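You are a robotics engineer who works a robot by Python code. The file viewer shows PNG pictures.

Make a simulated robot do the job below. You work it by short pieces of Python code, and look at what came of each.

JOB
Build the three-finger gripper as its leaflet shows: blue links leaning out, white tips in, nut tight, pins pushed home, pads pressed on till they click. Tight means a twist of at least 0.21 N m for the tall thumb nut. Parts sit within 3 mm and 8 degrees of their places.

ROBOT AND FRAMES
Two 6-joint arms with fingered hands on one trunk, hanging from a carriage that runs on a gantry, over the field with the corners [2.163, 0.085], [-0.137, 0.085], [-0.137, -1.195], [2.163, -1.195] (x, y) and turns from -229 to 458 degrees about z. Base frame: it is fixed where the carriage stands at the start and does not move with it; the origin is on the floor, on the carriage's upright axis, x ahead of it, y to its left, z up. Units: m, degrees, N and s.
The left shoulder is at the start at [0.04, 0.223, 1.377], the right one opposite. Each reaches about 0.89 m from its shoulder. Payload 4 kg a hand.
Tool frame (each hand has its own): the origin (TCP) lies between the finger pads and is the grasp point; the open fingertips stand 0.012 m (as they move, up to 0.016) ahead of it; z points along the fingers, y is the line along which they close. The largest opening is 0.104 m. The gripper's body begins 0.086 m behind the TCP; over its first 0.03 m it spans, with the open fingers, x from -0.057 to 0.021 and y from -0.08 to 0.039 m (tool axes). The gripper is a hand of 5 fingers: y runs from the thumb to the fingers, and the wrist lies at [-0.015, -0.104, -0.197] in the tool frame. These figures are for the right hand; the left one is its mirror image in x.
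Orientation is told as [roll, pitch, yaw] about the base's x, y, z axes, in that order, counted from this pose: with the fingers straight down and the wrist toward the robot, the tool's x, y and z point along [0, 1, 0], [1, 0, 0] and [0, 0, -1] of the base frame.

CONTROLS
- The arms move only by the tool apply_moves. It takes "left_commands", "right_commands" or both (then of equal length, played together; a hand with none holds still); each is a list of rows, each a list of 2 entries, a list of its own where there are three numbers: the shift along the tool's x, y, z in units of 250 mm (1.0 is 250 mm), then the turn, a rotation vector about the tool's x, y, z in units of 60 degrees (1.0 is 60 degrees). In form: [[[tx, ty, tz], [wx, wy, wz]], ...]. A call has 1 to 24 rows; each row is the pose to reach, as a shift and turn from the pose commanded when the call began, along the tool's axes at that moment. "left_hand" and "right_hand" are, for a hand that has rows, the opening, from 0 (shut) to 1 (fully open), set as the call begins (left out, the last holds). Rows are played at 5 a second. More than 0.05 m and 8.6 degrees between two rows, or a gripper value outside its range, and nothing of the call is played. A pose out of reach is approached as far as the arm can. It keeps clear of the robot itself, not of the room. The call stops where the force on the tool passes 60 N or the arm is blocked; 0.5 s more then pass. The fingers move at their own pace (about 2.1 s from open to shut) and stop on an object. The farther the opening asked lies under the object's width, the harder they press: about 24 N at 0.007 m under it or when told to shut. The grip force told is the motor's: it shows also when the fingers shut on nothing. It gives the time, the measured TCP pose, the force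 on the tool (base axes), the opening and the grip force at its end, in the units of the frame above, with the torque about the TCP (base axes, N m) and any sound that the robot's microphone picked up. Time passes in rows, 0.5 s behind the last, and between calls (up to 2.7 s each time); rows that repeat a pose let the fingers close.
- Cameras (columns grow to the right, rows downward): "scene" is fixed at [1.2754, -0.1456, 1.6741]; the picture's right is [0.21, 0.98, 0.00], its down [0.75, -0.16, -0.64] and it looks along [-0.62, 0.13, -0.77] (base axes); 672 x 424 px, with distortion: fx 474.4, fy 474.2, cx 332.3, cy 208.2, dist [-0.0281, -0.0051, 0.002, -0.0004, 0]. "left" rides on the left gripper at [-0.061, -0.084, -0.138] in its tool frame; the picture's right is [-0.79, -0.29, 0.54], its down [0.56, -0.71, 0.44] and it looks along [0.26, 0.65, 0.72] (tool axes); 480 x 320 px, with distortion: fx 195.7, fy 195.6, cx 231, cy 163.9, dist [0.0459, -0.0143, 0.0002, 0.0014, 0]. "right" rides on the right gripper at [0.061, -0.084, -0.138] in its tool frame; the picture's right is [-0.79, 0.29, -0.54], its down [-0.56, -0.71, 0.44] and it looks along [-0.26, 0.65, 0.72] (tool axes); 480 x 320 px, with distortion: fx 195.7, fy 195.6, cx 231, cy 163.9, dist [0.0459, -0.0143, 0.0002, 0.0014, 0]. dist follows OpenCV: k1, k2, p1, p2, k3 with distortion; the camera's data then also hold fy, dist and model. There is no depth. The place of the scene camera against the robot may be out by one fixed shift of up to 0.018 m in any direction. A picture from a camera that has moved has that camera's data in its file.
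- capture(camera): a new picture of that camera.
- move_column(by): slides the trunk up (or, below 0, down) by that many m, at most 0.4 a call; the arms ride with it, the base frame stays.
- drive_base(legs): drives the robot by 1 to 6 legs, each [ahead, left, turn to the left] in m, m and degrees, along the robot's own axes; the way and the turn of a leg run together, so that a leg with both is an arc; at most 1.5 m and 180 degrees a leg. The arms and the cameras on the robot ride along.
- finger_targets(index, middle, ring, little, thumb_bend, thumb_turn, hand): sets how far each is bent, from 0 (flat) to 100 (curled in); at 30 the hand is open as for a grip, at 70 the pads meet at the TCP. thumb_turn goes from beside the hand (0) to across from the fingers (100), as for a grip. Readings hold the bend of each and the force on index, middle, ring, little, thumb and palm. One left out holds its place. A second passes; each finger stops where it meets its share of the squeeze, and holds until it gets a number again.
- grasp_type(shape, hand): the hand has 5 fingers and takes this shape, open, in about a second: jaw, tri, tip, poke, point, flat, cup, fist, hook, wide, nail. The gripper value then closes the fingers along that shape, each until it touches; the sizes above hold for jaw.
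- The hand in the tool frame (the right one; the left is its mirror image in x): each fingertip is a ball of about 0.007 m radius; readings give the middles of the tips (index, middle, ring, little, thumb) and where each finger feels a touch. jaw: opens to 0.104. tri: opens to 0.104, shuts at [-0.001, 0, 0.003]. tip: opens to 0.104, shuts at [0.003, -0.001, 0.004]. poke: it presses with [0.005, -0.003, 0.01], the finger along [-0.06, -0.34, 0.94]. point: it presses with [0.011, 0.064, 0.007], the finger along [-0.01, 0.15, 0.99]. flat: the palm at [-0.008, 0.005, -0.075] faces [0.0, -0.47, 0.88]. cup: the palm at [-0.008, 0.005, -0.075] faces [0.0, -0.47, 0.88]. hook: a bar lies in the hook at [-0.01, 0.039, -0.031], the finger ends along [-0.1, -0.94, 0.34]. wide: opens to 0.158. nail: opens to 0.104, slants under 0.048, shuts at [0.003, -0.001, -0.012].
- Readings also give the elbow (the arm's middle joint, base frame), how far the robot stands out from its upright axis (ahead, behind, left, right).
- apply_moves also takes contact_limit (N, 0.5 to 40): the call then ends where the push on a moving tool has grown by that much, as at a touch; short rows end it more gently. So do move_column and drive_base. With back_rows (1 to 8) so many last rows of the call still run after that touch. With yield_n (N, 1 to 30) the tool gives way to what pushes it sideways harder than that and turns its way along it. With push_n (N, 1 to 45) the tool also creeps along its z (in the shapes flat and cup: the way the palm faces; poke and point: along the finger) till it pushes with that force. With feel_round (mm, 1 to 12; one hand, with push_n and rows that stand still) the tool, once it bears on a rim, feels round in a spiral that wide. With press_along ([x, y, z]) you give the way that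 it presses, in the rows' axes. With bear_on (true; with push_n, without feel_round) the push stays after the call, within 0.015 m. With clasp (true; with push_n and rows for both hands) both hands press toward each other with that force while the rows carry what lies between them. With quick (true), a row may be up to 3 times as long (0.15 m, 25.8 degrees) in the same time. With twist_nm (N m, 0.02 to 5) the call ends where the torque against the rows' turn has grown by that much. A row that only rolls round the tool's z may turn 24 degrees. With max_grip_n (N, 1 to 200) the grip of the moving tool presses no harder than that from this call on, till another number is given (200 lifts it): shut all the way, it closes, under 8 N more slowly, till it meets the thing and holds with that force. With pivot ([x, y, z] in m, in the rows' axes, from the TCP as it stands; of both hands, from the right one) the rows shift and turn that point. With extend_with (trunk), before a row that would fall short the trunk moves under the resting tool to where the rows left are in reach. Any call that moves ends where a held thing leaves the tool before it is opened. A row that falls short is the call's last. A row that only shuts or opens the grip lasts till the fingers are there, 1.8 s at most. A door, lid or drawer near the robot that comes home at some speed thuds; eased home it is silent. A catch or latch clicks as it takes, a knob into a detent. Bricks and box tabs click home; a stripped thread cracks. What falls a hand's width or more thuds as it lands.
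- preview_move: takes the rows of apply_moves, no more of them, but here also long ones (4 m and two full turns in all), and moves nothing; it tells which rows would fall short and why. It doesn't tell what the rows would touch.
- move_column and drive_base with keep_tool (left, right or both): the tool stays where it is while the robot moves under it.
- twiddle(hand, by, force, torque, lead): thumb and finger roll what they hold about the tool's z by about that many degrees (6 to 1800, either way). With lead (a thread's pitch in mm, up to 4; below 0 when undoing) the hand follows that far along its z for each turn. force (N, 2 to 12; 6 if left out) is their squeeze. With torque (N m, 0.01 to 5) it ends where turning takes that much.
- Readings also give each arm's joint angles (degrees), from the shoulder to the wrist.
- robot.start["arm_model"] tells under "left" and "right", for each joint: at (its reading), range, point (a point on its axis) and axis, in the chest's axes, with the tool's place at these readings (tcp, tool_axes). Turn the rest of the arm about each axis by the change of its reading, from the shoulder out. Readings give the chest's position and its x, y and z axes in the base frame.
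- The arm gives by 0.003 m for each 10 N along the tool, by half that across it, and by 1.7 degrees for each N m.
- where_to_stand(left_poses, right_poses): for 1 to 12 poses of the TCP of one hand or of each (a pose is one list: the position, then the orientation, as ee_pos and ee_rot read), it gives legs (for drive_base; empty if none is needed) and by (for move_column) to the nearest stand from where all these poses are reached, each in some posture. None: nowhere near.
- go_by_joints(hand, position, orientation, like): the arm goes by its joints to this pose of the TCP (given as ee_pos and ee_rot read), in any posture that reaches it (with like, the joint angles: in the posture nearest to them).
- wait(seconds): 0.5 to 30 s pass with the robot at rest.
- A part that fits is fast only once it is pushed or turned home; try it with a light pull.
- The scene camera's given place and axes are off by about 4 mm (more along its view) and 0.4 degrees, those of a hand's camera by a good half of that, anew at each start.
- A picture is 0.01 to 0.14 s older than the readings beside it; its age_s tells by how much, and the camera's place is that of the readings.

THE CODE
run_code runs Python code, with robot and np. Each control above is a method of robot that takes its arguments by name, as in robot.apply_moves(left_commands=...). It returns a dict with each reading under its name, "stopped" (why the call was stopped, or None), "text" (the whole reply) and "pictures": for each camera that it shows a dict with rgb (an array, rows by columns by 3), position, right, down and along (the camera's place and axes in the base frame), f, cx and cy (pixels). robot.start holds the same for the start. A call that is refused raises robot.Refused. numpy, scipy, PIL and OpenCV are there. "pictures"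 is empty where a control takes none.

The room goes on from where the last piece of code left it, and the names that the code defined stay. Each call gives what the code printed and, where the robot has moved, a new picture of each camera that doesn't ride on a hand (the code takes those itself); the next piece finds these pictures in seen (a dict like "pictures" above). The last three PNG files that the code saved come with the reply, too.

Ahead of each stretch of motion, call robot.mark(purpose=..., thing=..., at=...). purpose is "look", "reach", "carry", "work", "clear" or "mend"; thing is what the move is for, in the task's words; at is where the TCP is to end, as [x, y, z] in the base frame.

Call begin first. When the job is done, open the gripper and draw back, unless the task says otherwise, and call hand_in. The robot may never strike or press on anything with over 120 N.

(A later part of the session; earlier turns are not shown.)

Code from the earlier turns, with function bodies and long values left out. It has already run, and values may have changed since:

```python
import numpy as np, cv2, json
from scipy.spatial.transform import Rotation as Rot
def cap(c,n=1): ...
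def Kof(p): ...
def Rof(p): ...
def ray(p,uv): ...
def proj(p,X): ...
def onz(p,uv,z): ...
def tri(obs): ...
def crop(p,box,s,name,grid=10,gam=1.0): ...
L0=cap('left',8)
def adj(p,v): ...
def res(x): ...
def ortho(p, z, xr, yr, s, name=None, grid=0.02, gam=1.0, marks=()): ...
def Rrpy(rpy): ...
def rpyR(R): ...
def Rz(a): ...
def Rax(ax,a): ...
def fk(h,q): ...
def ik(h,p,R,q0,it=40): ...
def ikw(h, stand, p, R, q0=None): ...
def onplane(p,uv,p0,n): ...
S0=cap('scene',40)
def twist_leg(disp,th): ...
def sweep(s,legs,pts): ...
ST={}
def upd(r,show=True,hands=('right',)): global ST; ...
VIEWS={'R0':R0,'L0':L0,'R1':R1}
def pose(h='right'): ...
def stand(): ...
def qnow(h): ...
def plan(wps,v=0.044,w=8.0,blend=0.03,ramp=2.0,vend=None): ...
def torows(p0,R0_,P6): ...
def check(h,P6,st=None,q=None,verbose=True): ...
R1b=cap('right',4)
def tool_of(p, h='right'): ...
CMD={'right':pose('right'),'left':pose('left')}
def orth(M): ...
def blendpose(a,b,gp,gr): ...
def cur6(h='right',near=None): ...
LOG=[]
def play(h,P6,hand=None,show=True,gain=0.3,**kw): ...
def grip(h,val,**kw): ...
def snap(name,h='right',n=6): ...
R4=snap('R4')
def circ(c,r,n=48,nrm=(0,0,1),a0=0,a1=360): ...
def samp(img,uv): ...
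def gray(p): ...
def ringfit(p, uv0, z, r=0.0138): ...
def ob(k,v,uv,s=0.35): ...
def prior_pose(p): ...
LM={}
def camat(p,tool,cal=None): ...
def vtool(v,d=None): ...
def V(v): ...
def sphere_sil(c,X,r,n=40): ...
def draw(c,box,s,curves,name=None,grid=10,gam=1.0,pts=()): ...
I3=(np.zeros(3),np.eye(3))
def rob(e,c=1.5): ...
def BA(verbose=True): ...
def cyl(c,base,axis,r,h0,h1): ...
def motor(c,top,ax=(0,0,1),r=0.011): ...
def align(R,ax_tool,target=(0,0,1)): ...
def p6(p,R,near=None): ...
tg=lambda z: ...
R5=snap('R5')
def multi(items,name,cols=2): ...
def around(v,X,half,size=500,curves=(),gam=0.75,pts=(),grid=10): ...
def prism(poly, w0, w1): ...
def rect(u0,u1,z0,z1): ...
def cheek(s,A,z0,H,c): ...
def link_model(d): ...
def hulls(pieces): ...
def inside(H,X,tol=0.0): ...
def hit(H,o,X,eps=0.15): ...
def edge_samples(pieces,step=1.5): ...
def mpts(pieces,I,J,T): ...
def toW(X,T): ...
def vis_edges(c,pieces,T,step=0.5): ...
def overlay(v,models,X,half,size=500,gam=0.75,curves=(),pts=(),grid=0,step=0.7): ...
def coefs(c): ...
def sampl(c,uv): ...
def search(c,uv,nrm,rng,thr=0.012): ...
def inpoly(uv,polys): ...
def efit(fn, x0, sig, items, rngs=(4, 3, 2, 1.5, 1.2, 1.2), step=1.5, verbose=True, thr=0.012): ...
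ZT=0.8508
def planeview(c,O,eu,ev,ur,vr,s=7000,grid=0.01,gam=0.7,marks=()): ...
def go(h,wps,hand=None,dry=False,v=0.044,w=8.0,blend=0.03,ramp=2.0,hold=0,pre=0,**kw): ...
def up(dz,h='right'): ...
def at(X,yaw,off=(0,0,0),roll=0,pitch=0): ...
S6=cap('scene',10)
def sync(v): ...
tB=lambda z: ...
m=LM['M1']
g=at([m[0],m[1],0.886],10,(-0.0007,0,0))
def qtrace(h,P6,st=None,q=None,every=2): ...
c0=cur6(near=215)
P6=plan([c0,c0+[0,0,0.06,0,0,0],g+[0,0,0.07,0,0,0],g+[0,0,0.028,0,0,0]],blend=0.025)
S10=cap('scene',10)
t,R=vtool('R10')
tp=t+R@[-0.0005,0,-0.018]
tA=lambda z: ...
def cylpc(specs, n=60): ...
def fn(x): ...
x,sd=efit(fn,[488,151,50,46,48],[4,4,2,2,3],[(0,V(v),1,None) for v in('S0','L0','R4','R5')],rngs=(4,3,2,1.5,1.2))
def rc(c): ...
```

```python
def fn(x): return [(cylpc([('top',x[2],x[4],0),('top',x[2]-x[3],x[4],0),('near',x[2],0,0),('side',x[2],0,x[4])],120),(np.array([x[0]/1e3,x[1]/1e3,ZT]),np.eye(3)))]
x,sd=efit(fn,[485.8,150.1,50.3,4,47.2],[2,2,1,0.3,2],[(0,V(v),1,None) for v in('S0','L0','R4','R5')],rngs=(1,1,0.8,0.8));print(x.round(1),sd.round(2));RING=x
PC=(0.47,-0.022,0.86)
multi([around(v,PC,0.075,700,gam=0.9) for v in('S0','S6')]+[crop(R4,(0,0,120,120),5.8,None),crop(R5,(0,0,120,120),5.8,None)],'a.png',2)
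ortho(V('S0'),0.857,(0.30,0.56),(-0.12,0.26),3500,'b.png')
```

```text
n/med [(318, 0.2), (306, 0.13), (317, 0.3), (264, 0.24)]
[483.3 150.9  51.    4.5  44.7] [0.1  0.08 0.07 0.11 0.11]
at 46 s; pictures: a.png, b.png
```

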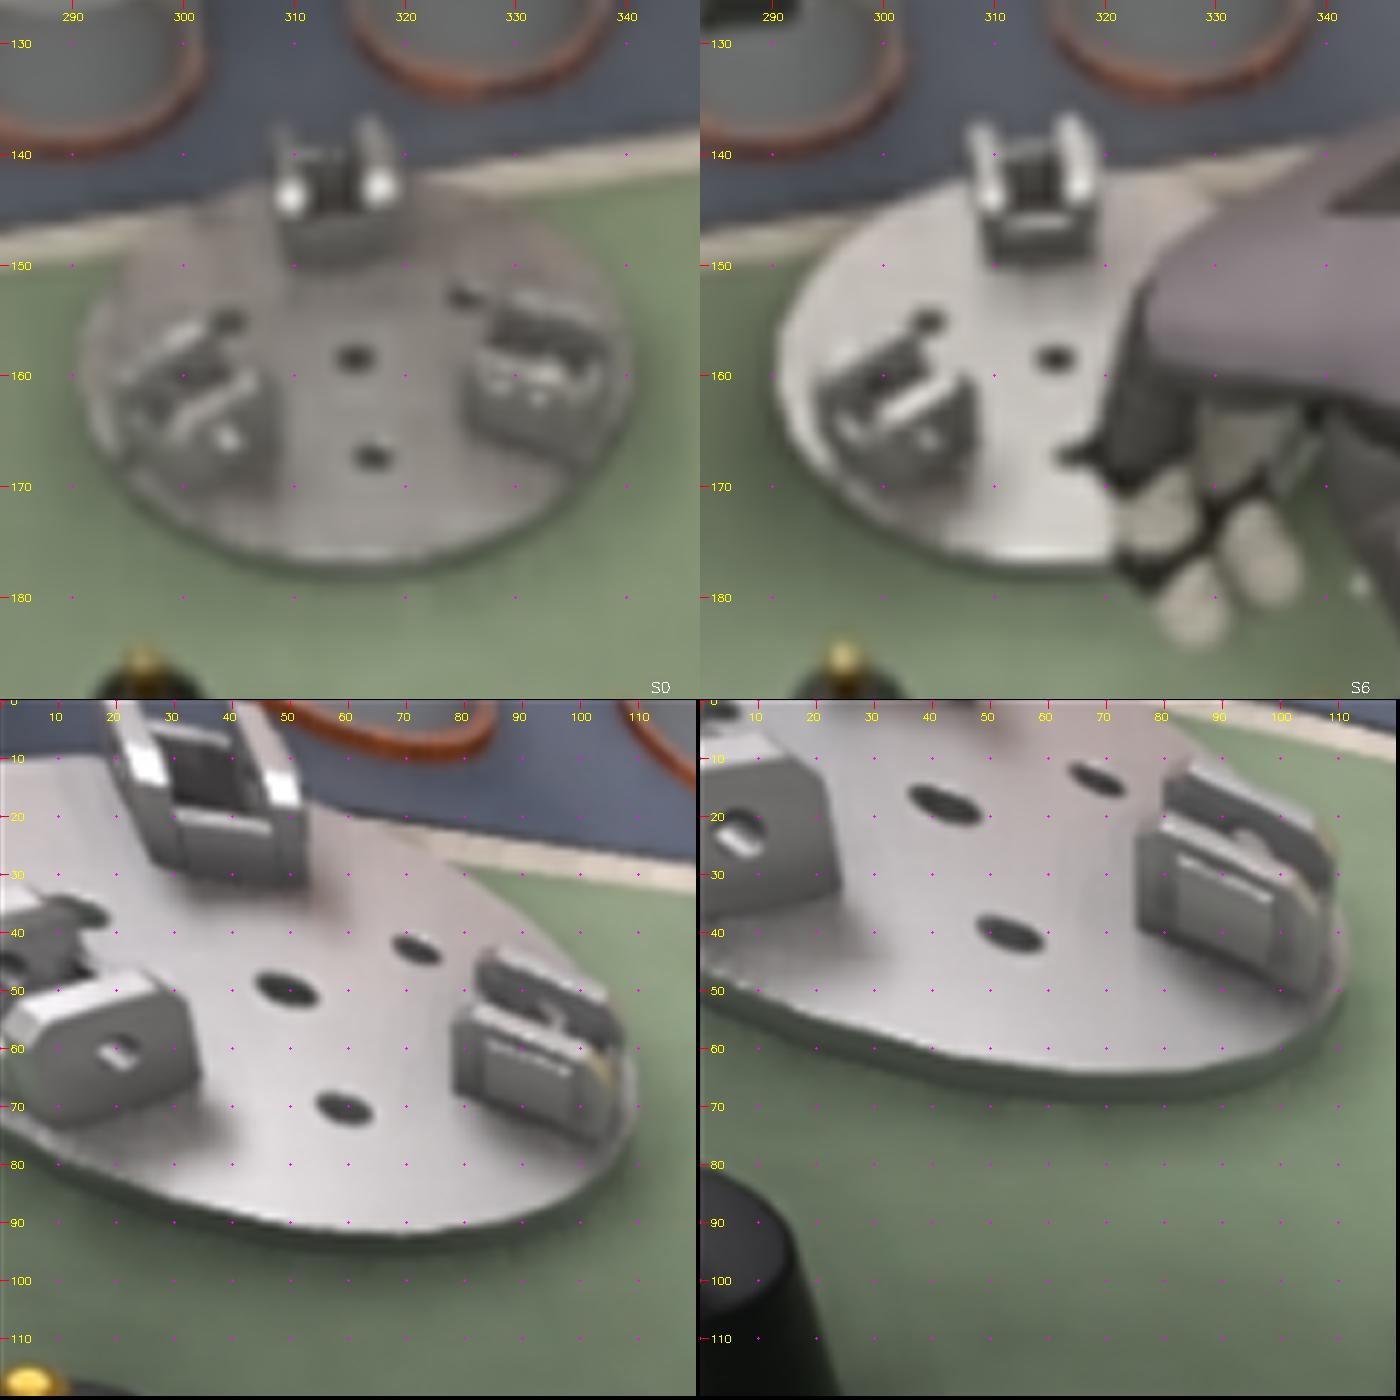

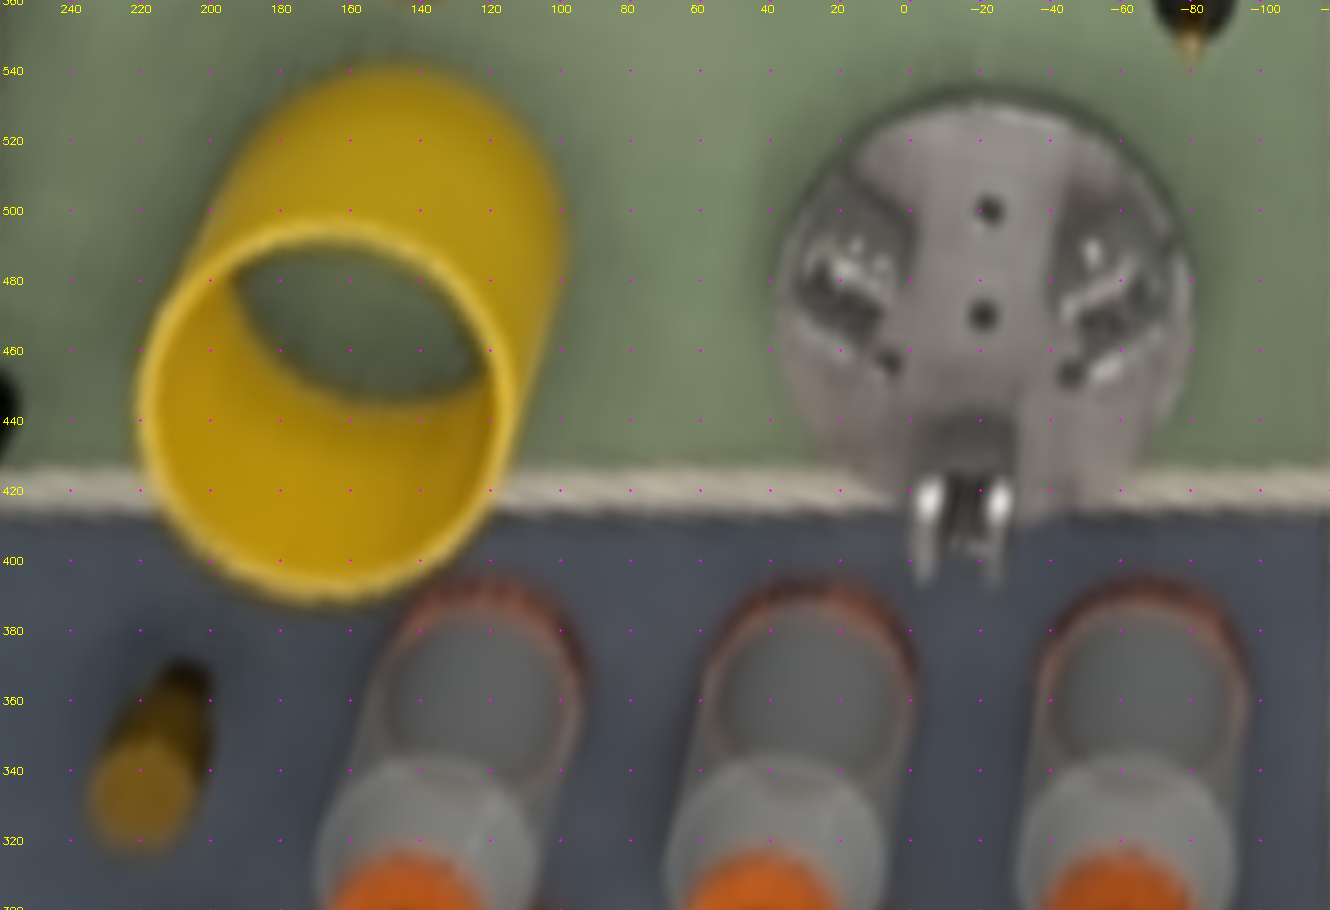

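```python
tl,Rl=vtool('L0');tr,Rr=vtool('R0')
outs=[planeview(V('S0'),tl+Rl[:,0]*-0.012,Rl[:,1],Rl[:,2],(-0.07,0.09),(-0.10,0.02),4500,marks=tl+L0['tips']@Rl.T),
      planeview(camat(R1b,I3),np.array([0.012,0,0]),np.array([0,1.,0]),np.array([0,0,1.]),(-0.07,0.09),(-0.10,0.02),4500,marks=R1b['tips']),
      crop(S0,(455,0,535,70),8,None),crop(S0,(190,130,270,200),8,None)]
multi(outs,'a.png',2)
multi([crop(S6,(300,120,400,205),8,None),crop(VIEWS['S7'],(315,140,415,225),8,None)],'b.png',2)
```

```text
at 46 s; pictures: a.png, b.png
```

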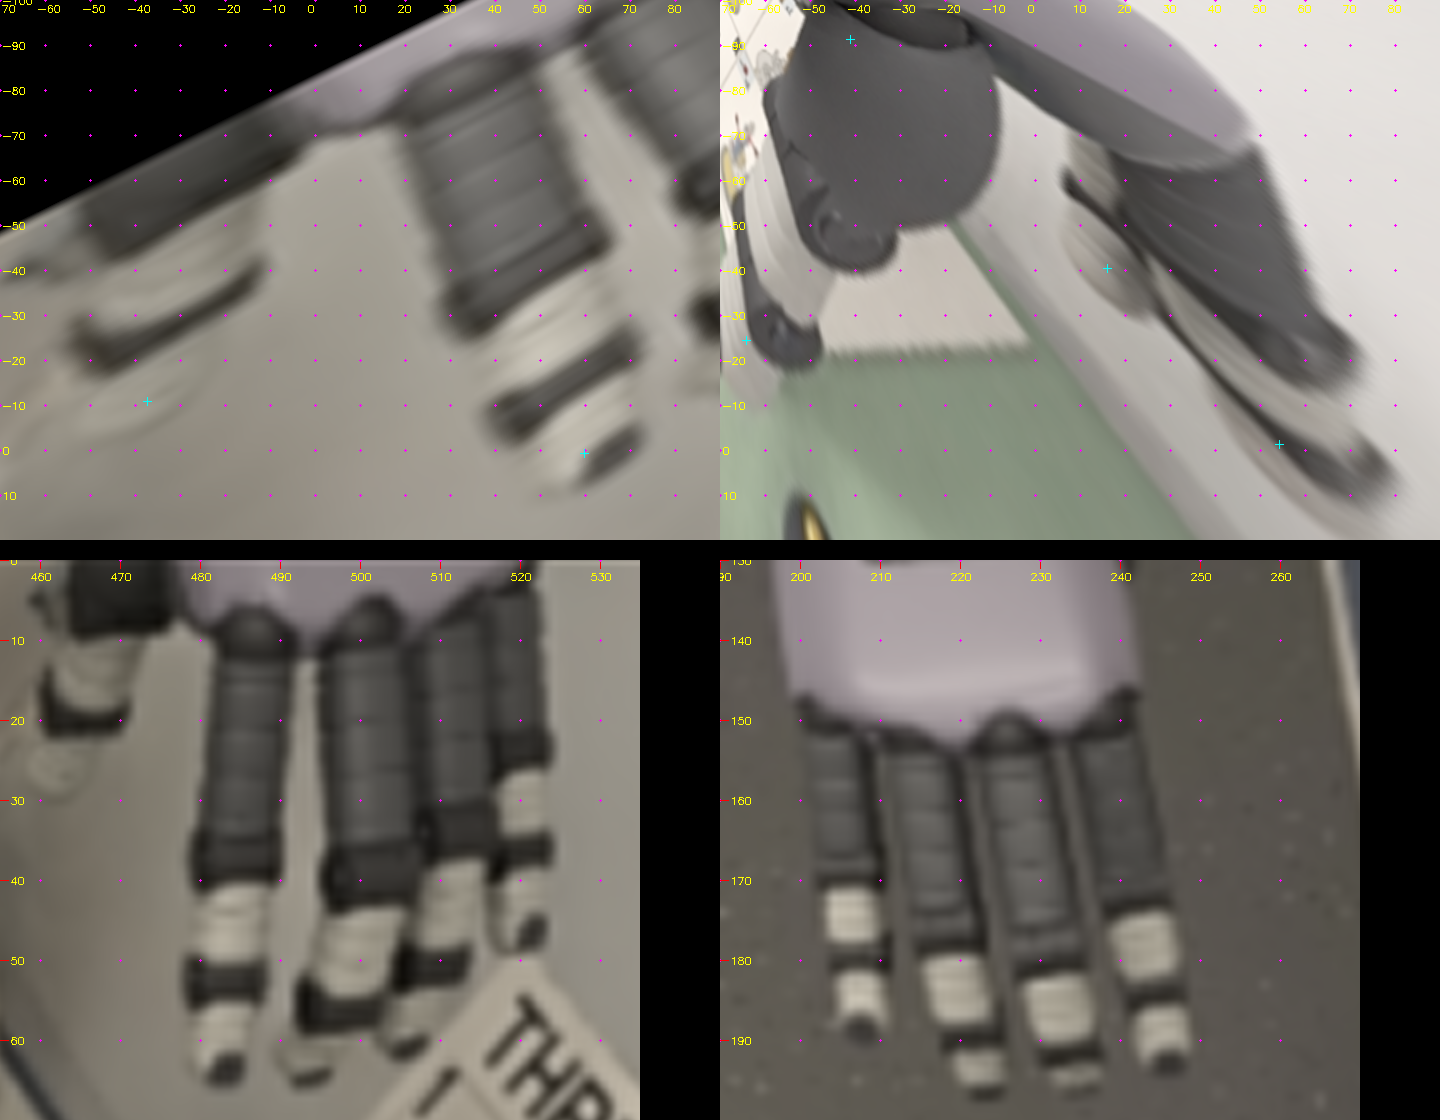

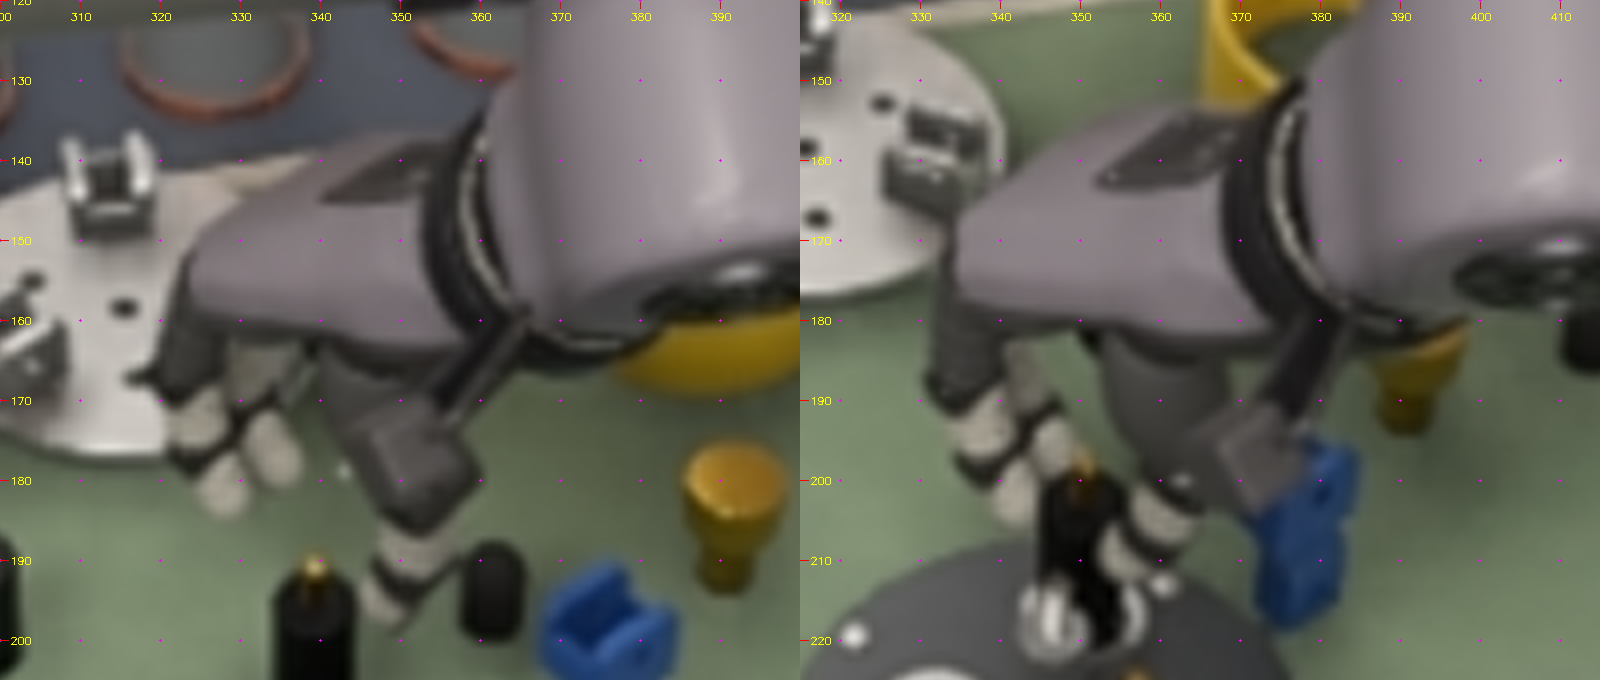

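```python
RC=np.array([RING[0]/1e3,RING[1]/1e3,ZT+0.0447])
robot.mark(purpose='clear',thing='motor',at=up(0.06)[:3].tolist())
grip('right',0.37,show=False)
g=at([RC[0],RC[1],0.888],55,(0,0,0))
robot.mark(purpose='reach',thing='yellow shell',at=g[:3].tolist())
go('right',[up(0.07),g+[0,0,0.08,0,0,0],g+[0,0,0.035,0,0,0]],hand=1.0,blend=0.035)
r=upd(robot.finger_targets(index=22,middle=22,thumb_bend=22,hand='right'));print(r['right_fingertips'],r['right_bend'])
R12=snap('R12');S12=cap('scene',10);VIEWS['S12']=S12
x=RING
multi([around('R12',RC,0.085,700,curves=rc),around('S12',(0.703,0,0.89),0.06,700,curves=lambda c:sum([motor(c,LM[k]+[0,0,0.0375]) for k in 'ABC'],[]),gam=0.6)],'a.png')
```

```text
rows 11 ik err 0.0mm margin 14 maxdq 10 elbow z 1.12 qend [ -2.  -9.  93. -32. -61.  41.]
t 50.0 stopped: None
right pos [0.4836, 0.1516, 0.922] rot [0.0, -0.1, 54.9] F [-0.4, 0.7, 0.0] M [0.0, -0.01, 0.01] gap 0.0976 grip 0.0 [0.0, 0.0, 0.1, 0.0, 0.1, 0.1]
["right joints allow a turn about the tool's z of: [20.0, -170.0]"]
  meas-cmd mm [ 0.3  0.7 -1. ]
t 51.5 stopped: None
right pos [0.4839, 0.1516, 0.9222] rot [0.0, -0.2, 54.8] F [-0.9, 0.2, -1.2] M [-0.02, -0.01, 0.0] gap 0.1155 grip 0.0 [0.0, 0.0, 0.0, 0.1, 0.0, 0.0]
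[[0.0117, 0.0641, 0.0012], [-0.0104, 0.0734, 0.002], [-0.0265, -0.0074, -0.0557], [-0.0422, -0.0103, -0.063], [-0.0006, -0.0661, -0.0008]] [26.0, 22.0, 95.0, 96.0, 13.0, 98.0]
at 51 s; pictures: scene, a.png
```

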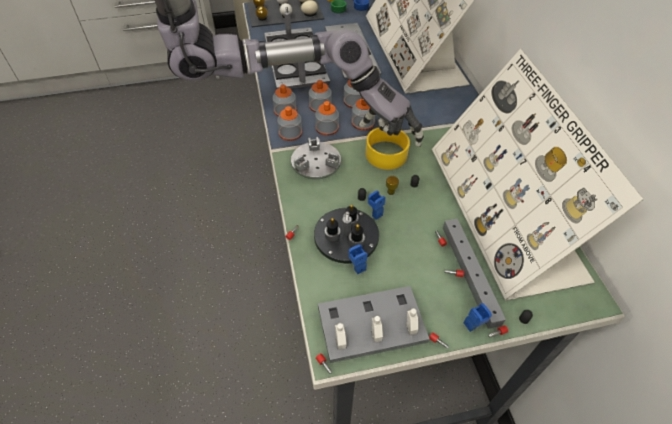

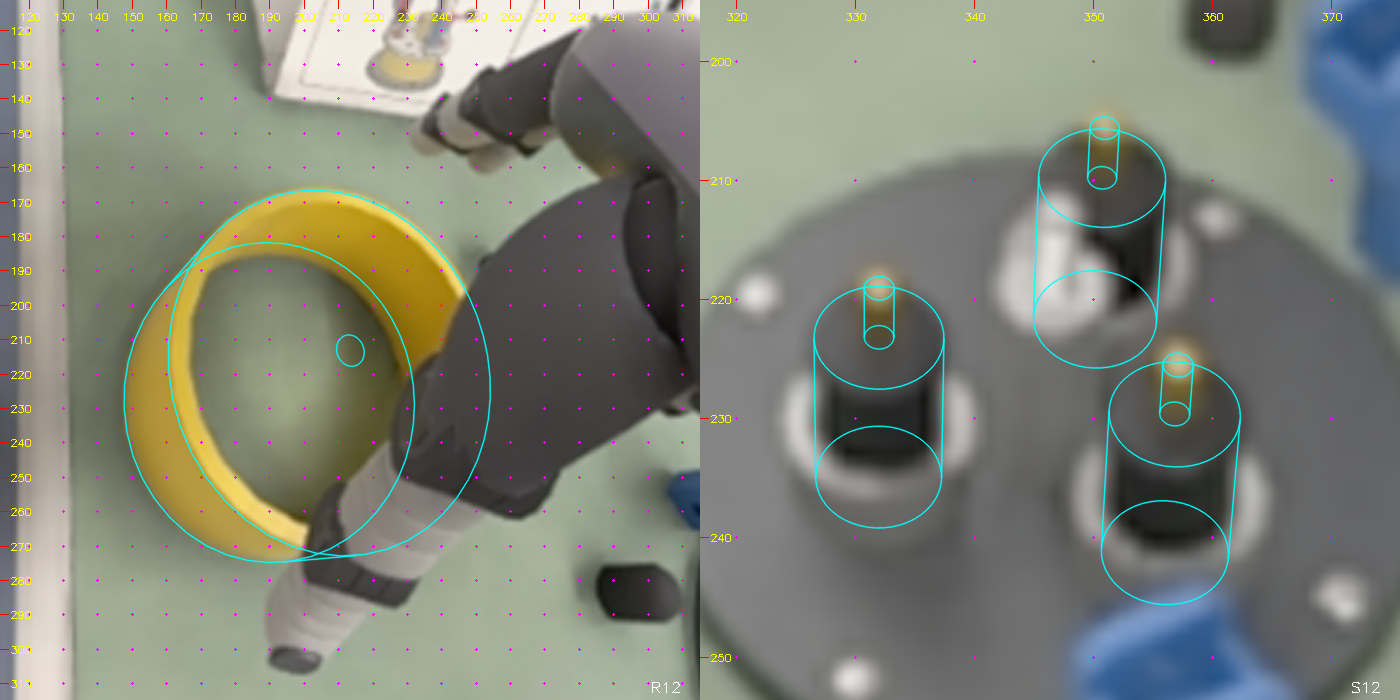

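```python
g=at([RC[0],RC[1],0.8885],55,(0,0,0))
go('right',[g],v=0.015)
grip('right',0,max_grip_n=10);print(ST['right_fingertips'])
R13=snap('R13')
multi([around('R13',RC,0.085,800,curves=rc)],'a.png',1)
```

```text
rows 4 ik err 0.1mm margin 15 maxdq 3 elbow z 1.12 qend [ -2.  -8.  86. -33. -55.  46.]
t 52.8 stopped: None
right pos [0.4842, 0.1504, 0.8877] rot [0.0, -0.1, 54.9] F [-1.0, -0.9, -1.0] M [0.0, 0.02, 0.01] gap 0.1205 grip 0.1 [0.0, 0.1, 0.0, 0.0, 0.1, 0.0]
["right joints allow a turn about the tool's z of: [40.0, -210.0]"]
  meas-cmd mm [ 0.9 -0.5 -0.8]
t 53.7 stopped: None
right pos [0.4841, 0.1503, 0.8872] rot [0.0, -0.2, 54.8] F [0.2, -0.6, 1.4] M [-0.06, 0.03, -0.02] gap 0.0952 grip 10.2 [7.5, 3.4, 0.0, 0.1, 11.4, 0.0]
["right joints allow a turn about the tool's z of: [40.0, -210.0]"]
  meas-cmd mm [ 0.5 -0.5 -1.1]
[[0.0113, 0.0556, 0.0031], [-0.01, 0.0561, 0.0044], [-0.0256, -0.0071, -0.0577], [-0.0421, -0.0104, -0.0636], [-0.0011, -0.0583, 0.0006]]
at 54 s; pictures: scene, a.png
```

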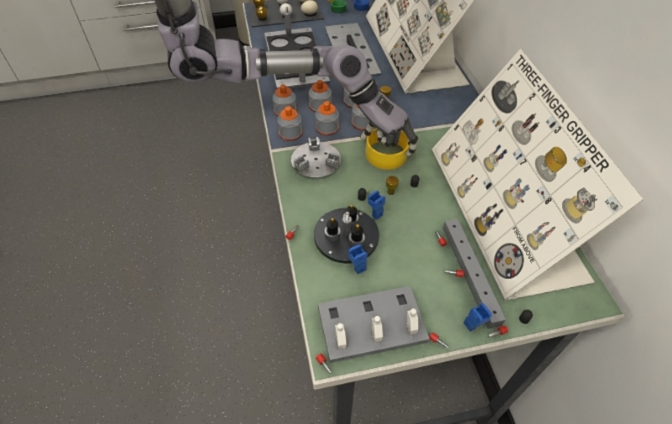

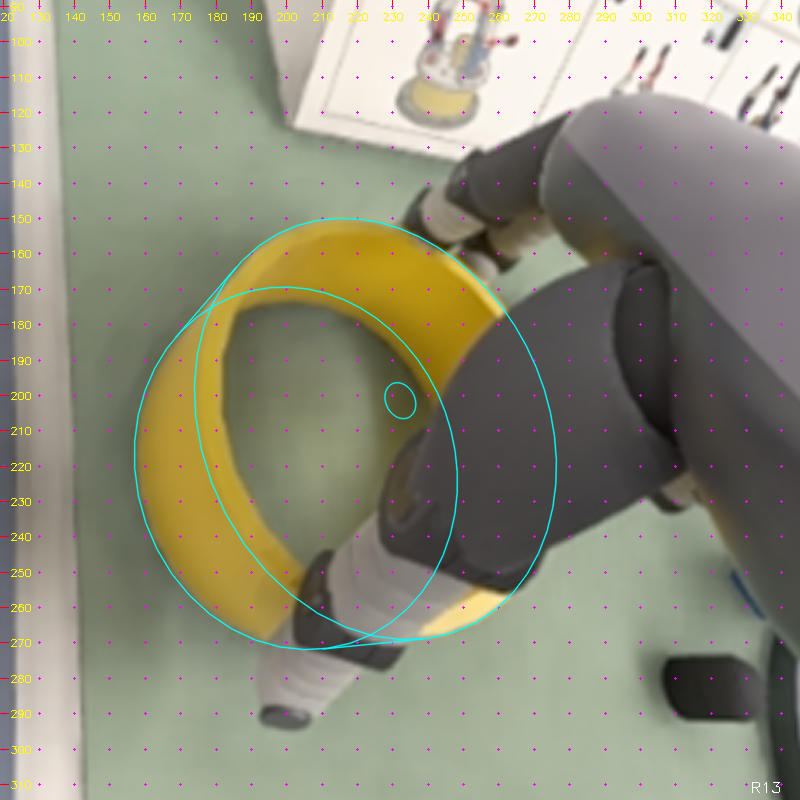

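```python
BC=np.mean([LM[k] for k in 'ABC'],0)*[1,1,0];print(BC)
robot.mark(purpose='carry',thing='yellow shell',at=[BC[0],BC[1],0.899])
go('right',[up(0.098),at(BC+[0,0,0.985],55),at(BC+[0,0,0.948],55)],blend=0.025,v=0.035)
R14=snap('R14');S14=cap('scene',10);VIEWS['S14']=S14
t,R=vtool('R14');t13,R13_=vtool('R13')
rb=t+R@(R13_.T@(np.array([RING[0]/1e3,RING[1]/1e3,ZT])-t13))
def T6(x,T0): return (T0[0]+np.array(x[:3])*1e-3,Rot.from_rotvec(np.radians(x[3:6])).as_matrix()@T0[1])
HANDPOLY=[[(480,160),(440,150),(300,108),(278,112),(225,140),(222,165),(250,175),(238,205),(222,222),(200,240),(185,275),(188,305),(215,305),(240,280),(275,262),(320,240),(400,320),(480,320)]]
def fn(x): return [(cylpc([('top',51,44.7,0),('top',46.5,44.7,0),('near',51,0,0),('side',51,0,44.7),('far',46.5,0,0)],120),T6(x,(rb,np.eye(3))))]
x,sd=efit(fn,np.zeros(6),[2,2,2,3,3,0.01],[(0,V('R14'),1,HANDPOLY),(0,V('S14'),1,None)],rngs=(2,1.5,1,0.8,0.8));print(x.round(2),sd.round(2))
Tr=fn(x)[0][1]
def rc2(c): return cyl(c,Tr[0],Tr[1][:,2],0.051,0,0.0447)+[circ(Tr[0]+Tr[1][:,2]*0.0447,0.0465,nrm=Tr[1][:,2])]+[(circ(LM[k]+[0,0,0.0375],0.0025),1) for k in 'ABC']+[(circ(BC+[0,0,0.862],0.07),1)]
multi([around('R14',Tr[0],0.085,750,curves=rc2),around('S14',Tr[0],0.085,750,curves=rc2)],'a.png',2);print(Tr[0],ST['right_fingertips'])
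```

```text
[ 7.03100254e-01 -8.37001593e-05  0.00000000e+00]
rows 13 ik err 0.1mm margin 13 maxdq 11 elbow z 1.12 qend [-37.  42. 110.  -2. -50.  70.]
t 56.8 stopped: None
right pos [0.7027, 0.0006, 0.9484] rot [0.0, 0.1, 55.0] F [-0.8, -0.3, -0.5] M [0.0, 0.0, 0.0] gap 0.0942 grip 10.2 [8.0, 4.3, 0.1, 0.1, 11.9, 0.1]
["right joints allow a turn about the tool's z of: [90.0, -50.0]"]
  meas-cmd mm [-0.4  0.7  0.4]
n/med [(158, 0.17), (275, 0.17)]
[ 0.7  -0.61 -0.8  -1.18  1.02 -0.  ] [0.12 0.17 0.22 0.23 0.14 0.01]
[7.02526181e-01 1.73455040e-04 9.10364714e-01] [[0.0113, 0.0556, 0.0031], [-0.0105, 0.055, 0.0043], [-0.0265, -0.0035, -0.066], [-0.0435, -0.0074, -0.0714], [-0.0012, -0.0567, 0.0021]]
at 57 s; pictures: scene, a.png
```

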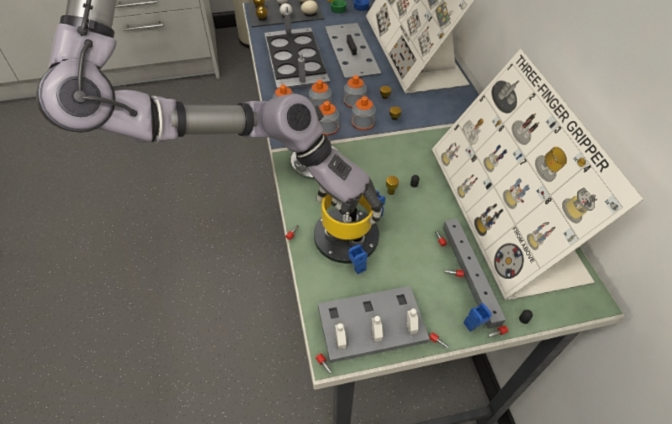

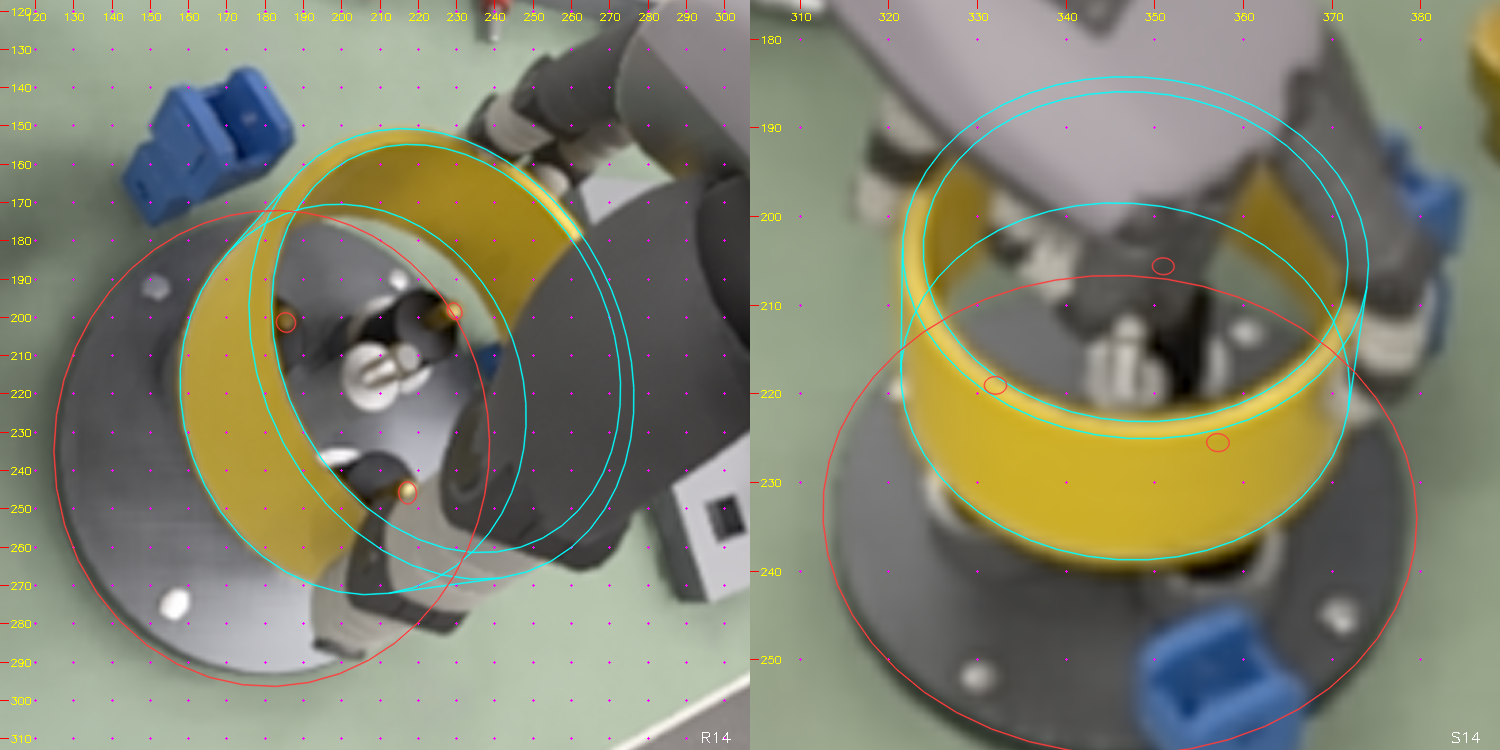

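```python
def inhand(v,T): t,R=vtool(v);return (R.T@(T[0]-t),R.T@T[1])
def place(H_,p,Rw,near=None):
    R=Rw@H_[1].T;return p6(np.array(p)-R@H_[0],R,near)
sync('R14');Hh=inhand('R14',Tr)
Rw=align(Tr[1],np.array([0,0,1.]))
tg=lambda z:place(Hh,BC+[0,0,z],Rw);print(tg(0.862))
go('right',[tg(0.895),tg(0.884)],v=0.015,blend=0.005)
r=go('right',[tg(0.856)],v=0.005,ramp=0,contact_limit=4)
t,R=pose();print('ring foot',t+R@Hh[0])
```

```text
[ 7.02359283e-01 -5.55724983e-04  8.99569285e-01 -2.48019401e-01
 -1.37896872e+00  5.49750809e+01]
rows 4 ik err 0.1mm margin 30 maxdq 2 elbow z 1.22 qend [-34.  36. 105.  -6. -46.  66.]
t 57.9 stopped: None
right pos [0.7024, -0.0014, 0.922] rot [-0.3, -1.5, 55.0] F [0.4, 0.2, -1.0] M [0.04, -0.02, -0.03] gap 0.0928 grip 9.7 [8.6, 3.7, 0.1, 0.0, 12.0, 0.0]
["right joints allow a turn about the tool's z of: [110.0, -50.0]"]
  meas-cmd mm [ 0.  -0.8  0.4]
rows 6 ik err 0.1mm margin 32 maxdq 1 elbow z 1.20 qend [-31.  32.  99.  -8. -42.  63.]
t 59.8 stopped: stopped in row 6 (right hand): the force on the tool changed by as much as was asked; the commanded pose now lies on the row's line, as far along as the tool got
right pos [0.702, -0.0023, 0.8998] rot [-0.4, -1.4, 55.0] F [0.0, 0.3, 0.4] M [-0.02, -0.01, 0.01] gap 0.0923 grip 10.7 [7.9, 4.0, 0.0, 0.1, 11.4, 0.1]
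["right joints allow a turn about the tool's z of: [120.0, -180.0]", "stopped in row 6 (right hand): the force on the tool changed by as much as was asked; the commanded pose now lies on the row's line, as far along as the tool got"]
ring foot [ 0.70283031 -0.00187355  0.86223204]
at 60 s; pictures: scene
```

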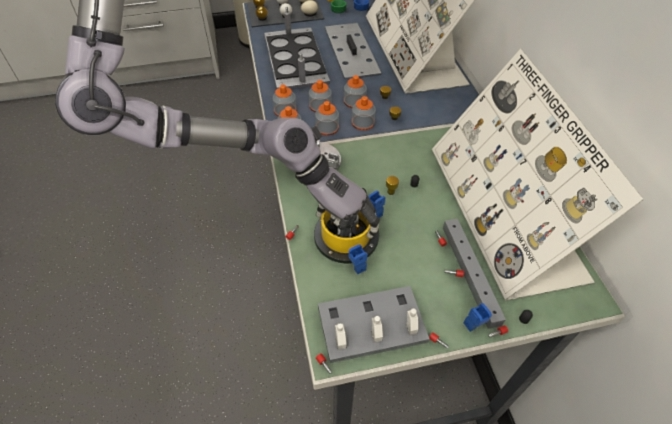

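```python
def ngon(r,z0,z1,n=48,cx=0,cy=0,side=False):
    t=np.arange(n)*2*np.pi/n;v=np.vstack([np.c_[cx+r*np.cos(t),cy+r*np.sin(t),np.full(n,z)] for z in(z0,z1)])
    return v,[(i,(i+1)%n) for i in range(n)]+[(n+i,n+(i+1)%n) for i in range(n)]
def rotp(p,a): return p[0]@Rz(a).T,p[1]
PL=dict(R=59,t=6,rc=42,A=13.2,B=12.2,g=7.4,H=22,c=3.6,H2=11.5,A2=10.4,rh=30,r0=4.5,r1=3.8)
def clevis(d,z0):
    s,A,B,g,c,A2=[d[k] for k in('rc','A','B','g','c','A2')];H=z0+d['H'];H2=z0+d['H2']
    return [prism(cheek(s,A,z0,H,c),g,B),prism(cheek(s,A,z0,H,c),-B,-g),prism(rect(s-A,s-A2,z0,H2),-g,g),prism(rect(s+A2,s+A,z0,H2),-g,g)]
def plate_model(d):
    pc=[ngon(d['R'],0,d['t'],72)]
    for a in(0,120,240): pc+=[rotp(p,a) for p in clevis(d,d['t'])]
    return pc
def plate_holes(d):
    def f(c,T):
        X=[];D=[];t=np.arange(16)*np.pi/8
        for r,p in [(d['r0'],np.zeros(3))]+[(d['r1'],Rz(a)@[d['rh'],0,0]) for a in(60,180,300)]:
            X.append(p+np.c_[r*np.cos(t),r*np.sin(t),np.full(16,d['t'])]);D.append(np.c_[-np.sin(t),np.cos(t),0*t])
        return np.vstack(X),np.vstack(D)
    return f
pk=list(PL)
def fn(x):
    d=dict(zip(pk,x[3:]));T=(np.array([x[0]/1e3,x[1]/1e3,ZT]),Rz(x[2]));return [(plate_model(d),T),(plate_holes(d),T)]
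S6ex=[[(318,150),(325,140),(400,130),(400,200),(318,200)]]
items=[(o,V(v),w,ex) for v,w,ex in(('S0',1,None),('S12',1,None),('S6',1,S6ex),('R4',1,None),('R5',1,None)) for o in(0,1)]
x,sd=efit(fn,[470.5,-21,57]+[PL[k] for k in pk],[2,2,2,1,1,1.5,.3,.3,.3,2,.4,2,.3,.3,.6,.6],items,rngs=(3,2,1.5,1,1));print(x[:3].round(2),sd[:3].round(2),dict(zip(pk,x[3:].round(1).tolist())))
PL=dict(zip(pk,x[3:]));TP=fn(x)[0][1]
hc=lambda T:[circ(toW(np.array([[0,0,PL['t']]]),T)[0],PL['r0']/1e3,nrm=T[1][:,2])]+[circ(toW(np.array([Rz(a)@[PL['rh'],0,PL['t']]]),T)[0],PL['r1']/1e3,nrm=T[1][:,2]) for a in(60,180,300)]
multi([overlay('S12',[(plate_model(PL),TP)],TP[0],0.07,750,curves=hc(TP)),overlay('R4',[(plate_model(PL),TP)],TP[0]+[0.01,0.005,0],0.052,750,curves=hc(TP))],'a.png')
```

```text
n/med [(871, 0.25), (64, 0.19), (873, 0.24), (64, 0.13), (556, 0.24), (43, 0.13), (643, 0.25), (64, 0.12), (371, 0.24), (51, 0.14)]
[471.77 -20.81  56.  ] [0.16 0.06 0.08] {'R': 59.6, 't': 7.8, 'rc': 41.9, 'A': 13.2, 'B': 12.3, 'g': 7.4, 'H': 22.0, 'c': 3.9, 'H2': 11.9, 'A2': 10.3, 'rh': 30.0, 'r0': 4.6, 'r1': 4.1}
at 60 s; pictures: a.png
```

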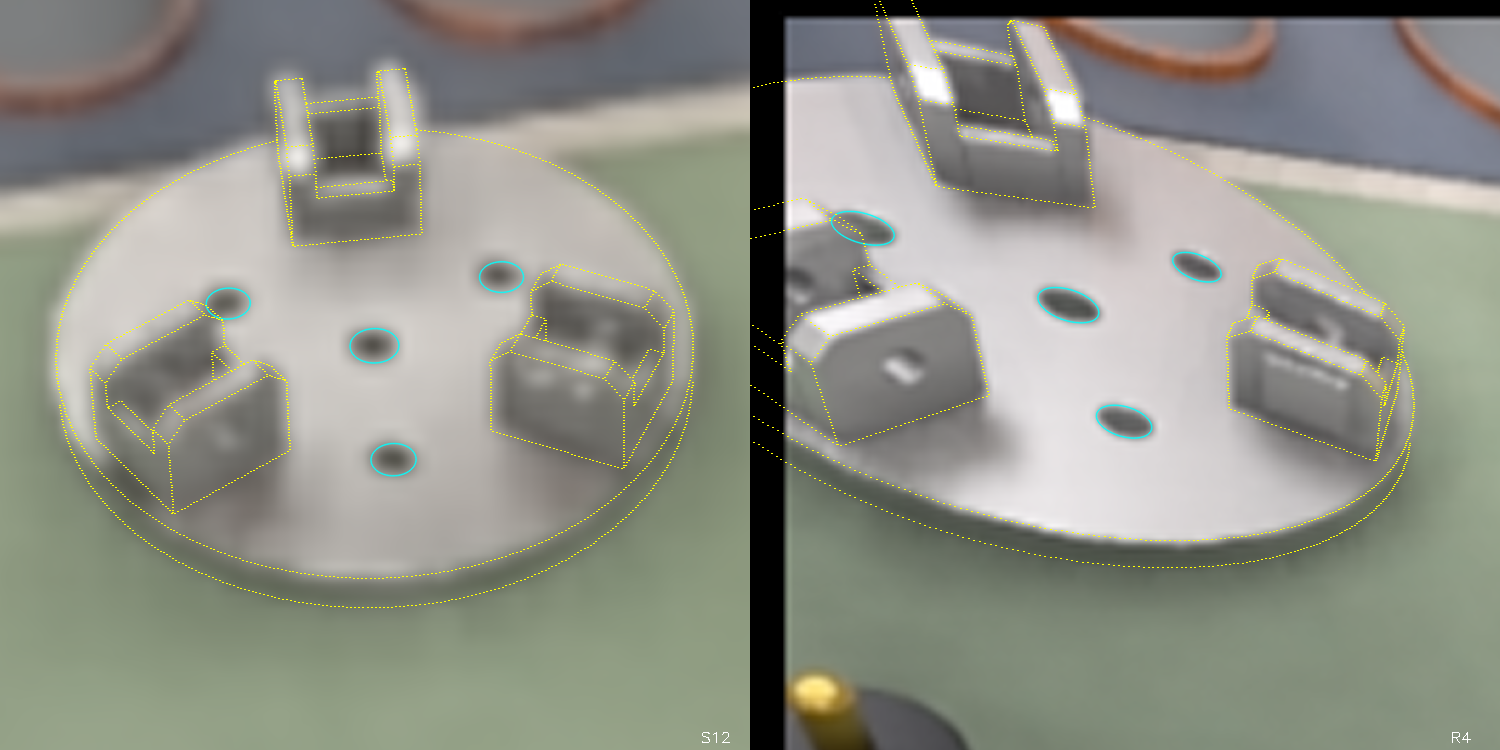

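```python
PL.update(R=60,t=8,rc=42)
robot.mark(purpose='clear',thing='yellow shell',at=up(0.045)[:3].tolist())
r=upd(robot.finger_targets(index=24,middle=26,thumb_bend=24,hand='right'));print(r['right_fingertips'])
go('right',[up(0.045)],show=False)
th=296.0;cl=TP[0]+Rz(th)@[0.042,0,0.008+0.011]
gP=at(cl,116,(-0.0015,0,0.0036),pitch=-7);print(gP)
robot.mark(purpose='reach',thing='palm plate',at=gP[:3].tolist())
c0=cur6()
go('right',[c0+[-0.01,0,0.02,0,0,3],gP+[0,0,0.08,0,0,0],gP+[0,0,0.035,0,0,0]],hand=0.385,blend=0.03)
R15=snap('R15');S15=cap('scene',16);VIEWS['S15']=S15
def fn(x): return [(cylpc([('top',51,44.7,0),('top',46.5,44.7,0),('near',51,0,0),('side',51,0,44.7)],120),T6(x,(BC+[0,0,0.862],np.eye(3))))]
x,sd=efit(fn,np.zeros(6),[2,2,0.5,.5,.5,0.01],[(0,V('S15'),1,None)],rngs=(1,0.8,0.8));print(x.round(2),sd.round(2));Tr=fn(x)[0][1]
multi([overlay('R15',[(plate_model(PL),TP)],TP[0],0.07,750,curves=hc(TP)),around('S15',Tr[0]+[0,0,0.02],0.085,750,curves=rc2)],'a.png')
```

```text
t 61.0 stopped: None
right pos [0.7033, -0.0011, 0.8986] rot [-0.3, -1.5, 55.0] F [-1.1, 0.1, 0.0] M [-0.02, 0.0, 0.04] gap 0.1168 grip 0.1 [0.1, 0.1, 0.0, 0.0, 0.0, 0.0]
[[0.0117, 0.0672, -0.0012], [-0.0106, 0.0659, 0.003], [-0.0265, -0.0035, -0.066], [-0.0435, -0.0074, -0.0714], [-0.0021, -0.0653, -0.0006]]
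rows 3 ik err 0.0mm margin 29 maxdq 5 elbow z 1.21 qend [-37.  40. 110.  -5. -49.  70.]
[ 4.89022690e-01 -5.96096975e-02  8.73373166e-01  0.00000000e+00
 -7.00000000e+00  1.16000000e+02]
rows 11 ik err 0.1mm margin 15 maxdq 14 elbow z 1.21 qend [-43.  18. 122.  32. -36. -27.]
t 64.5 stopped: None
right pos [0.4887, -0.0589, 0.9063] rot [-0.5, -7.0, 116.0] F [0.3, -0.1, -0.2] M [-0.02, 0.02, 0.03] gap 0.0398 grip 0.1 [0.1, 0.1, 0.0, 0.0, 0.1, 0.1]
["right joints allow a turn about the tool's z of: [60.0, -110.0]"]
  meas-cmd mm [-0.3  0.7 -2.1]
n/med [(312, 0.08)]
[-1.11 -0.54  0.13 -0.01  0.15  0.  ] [0.48 0.31 0.48 0.35 0.31 0.01]
at 65 s; pictures: scene, a.png
```

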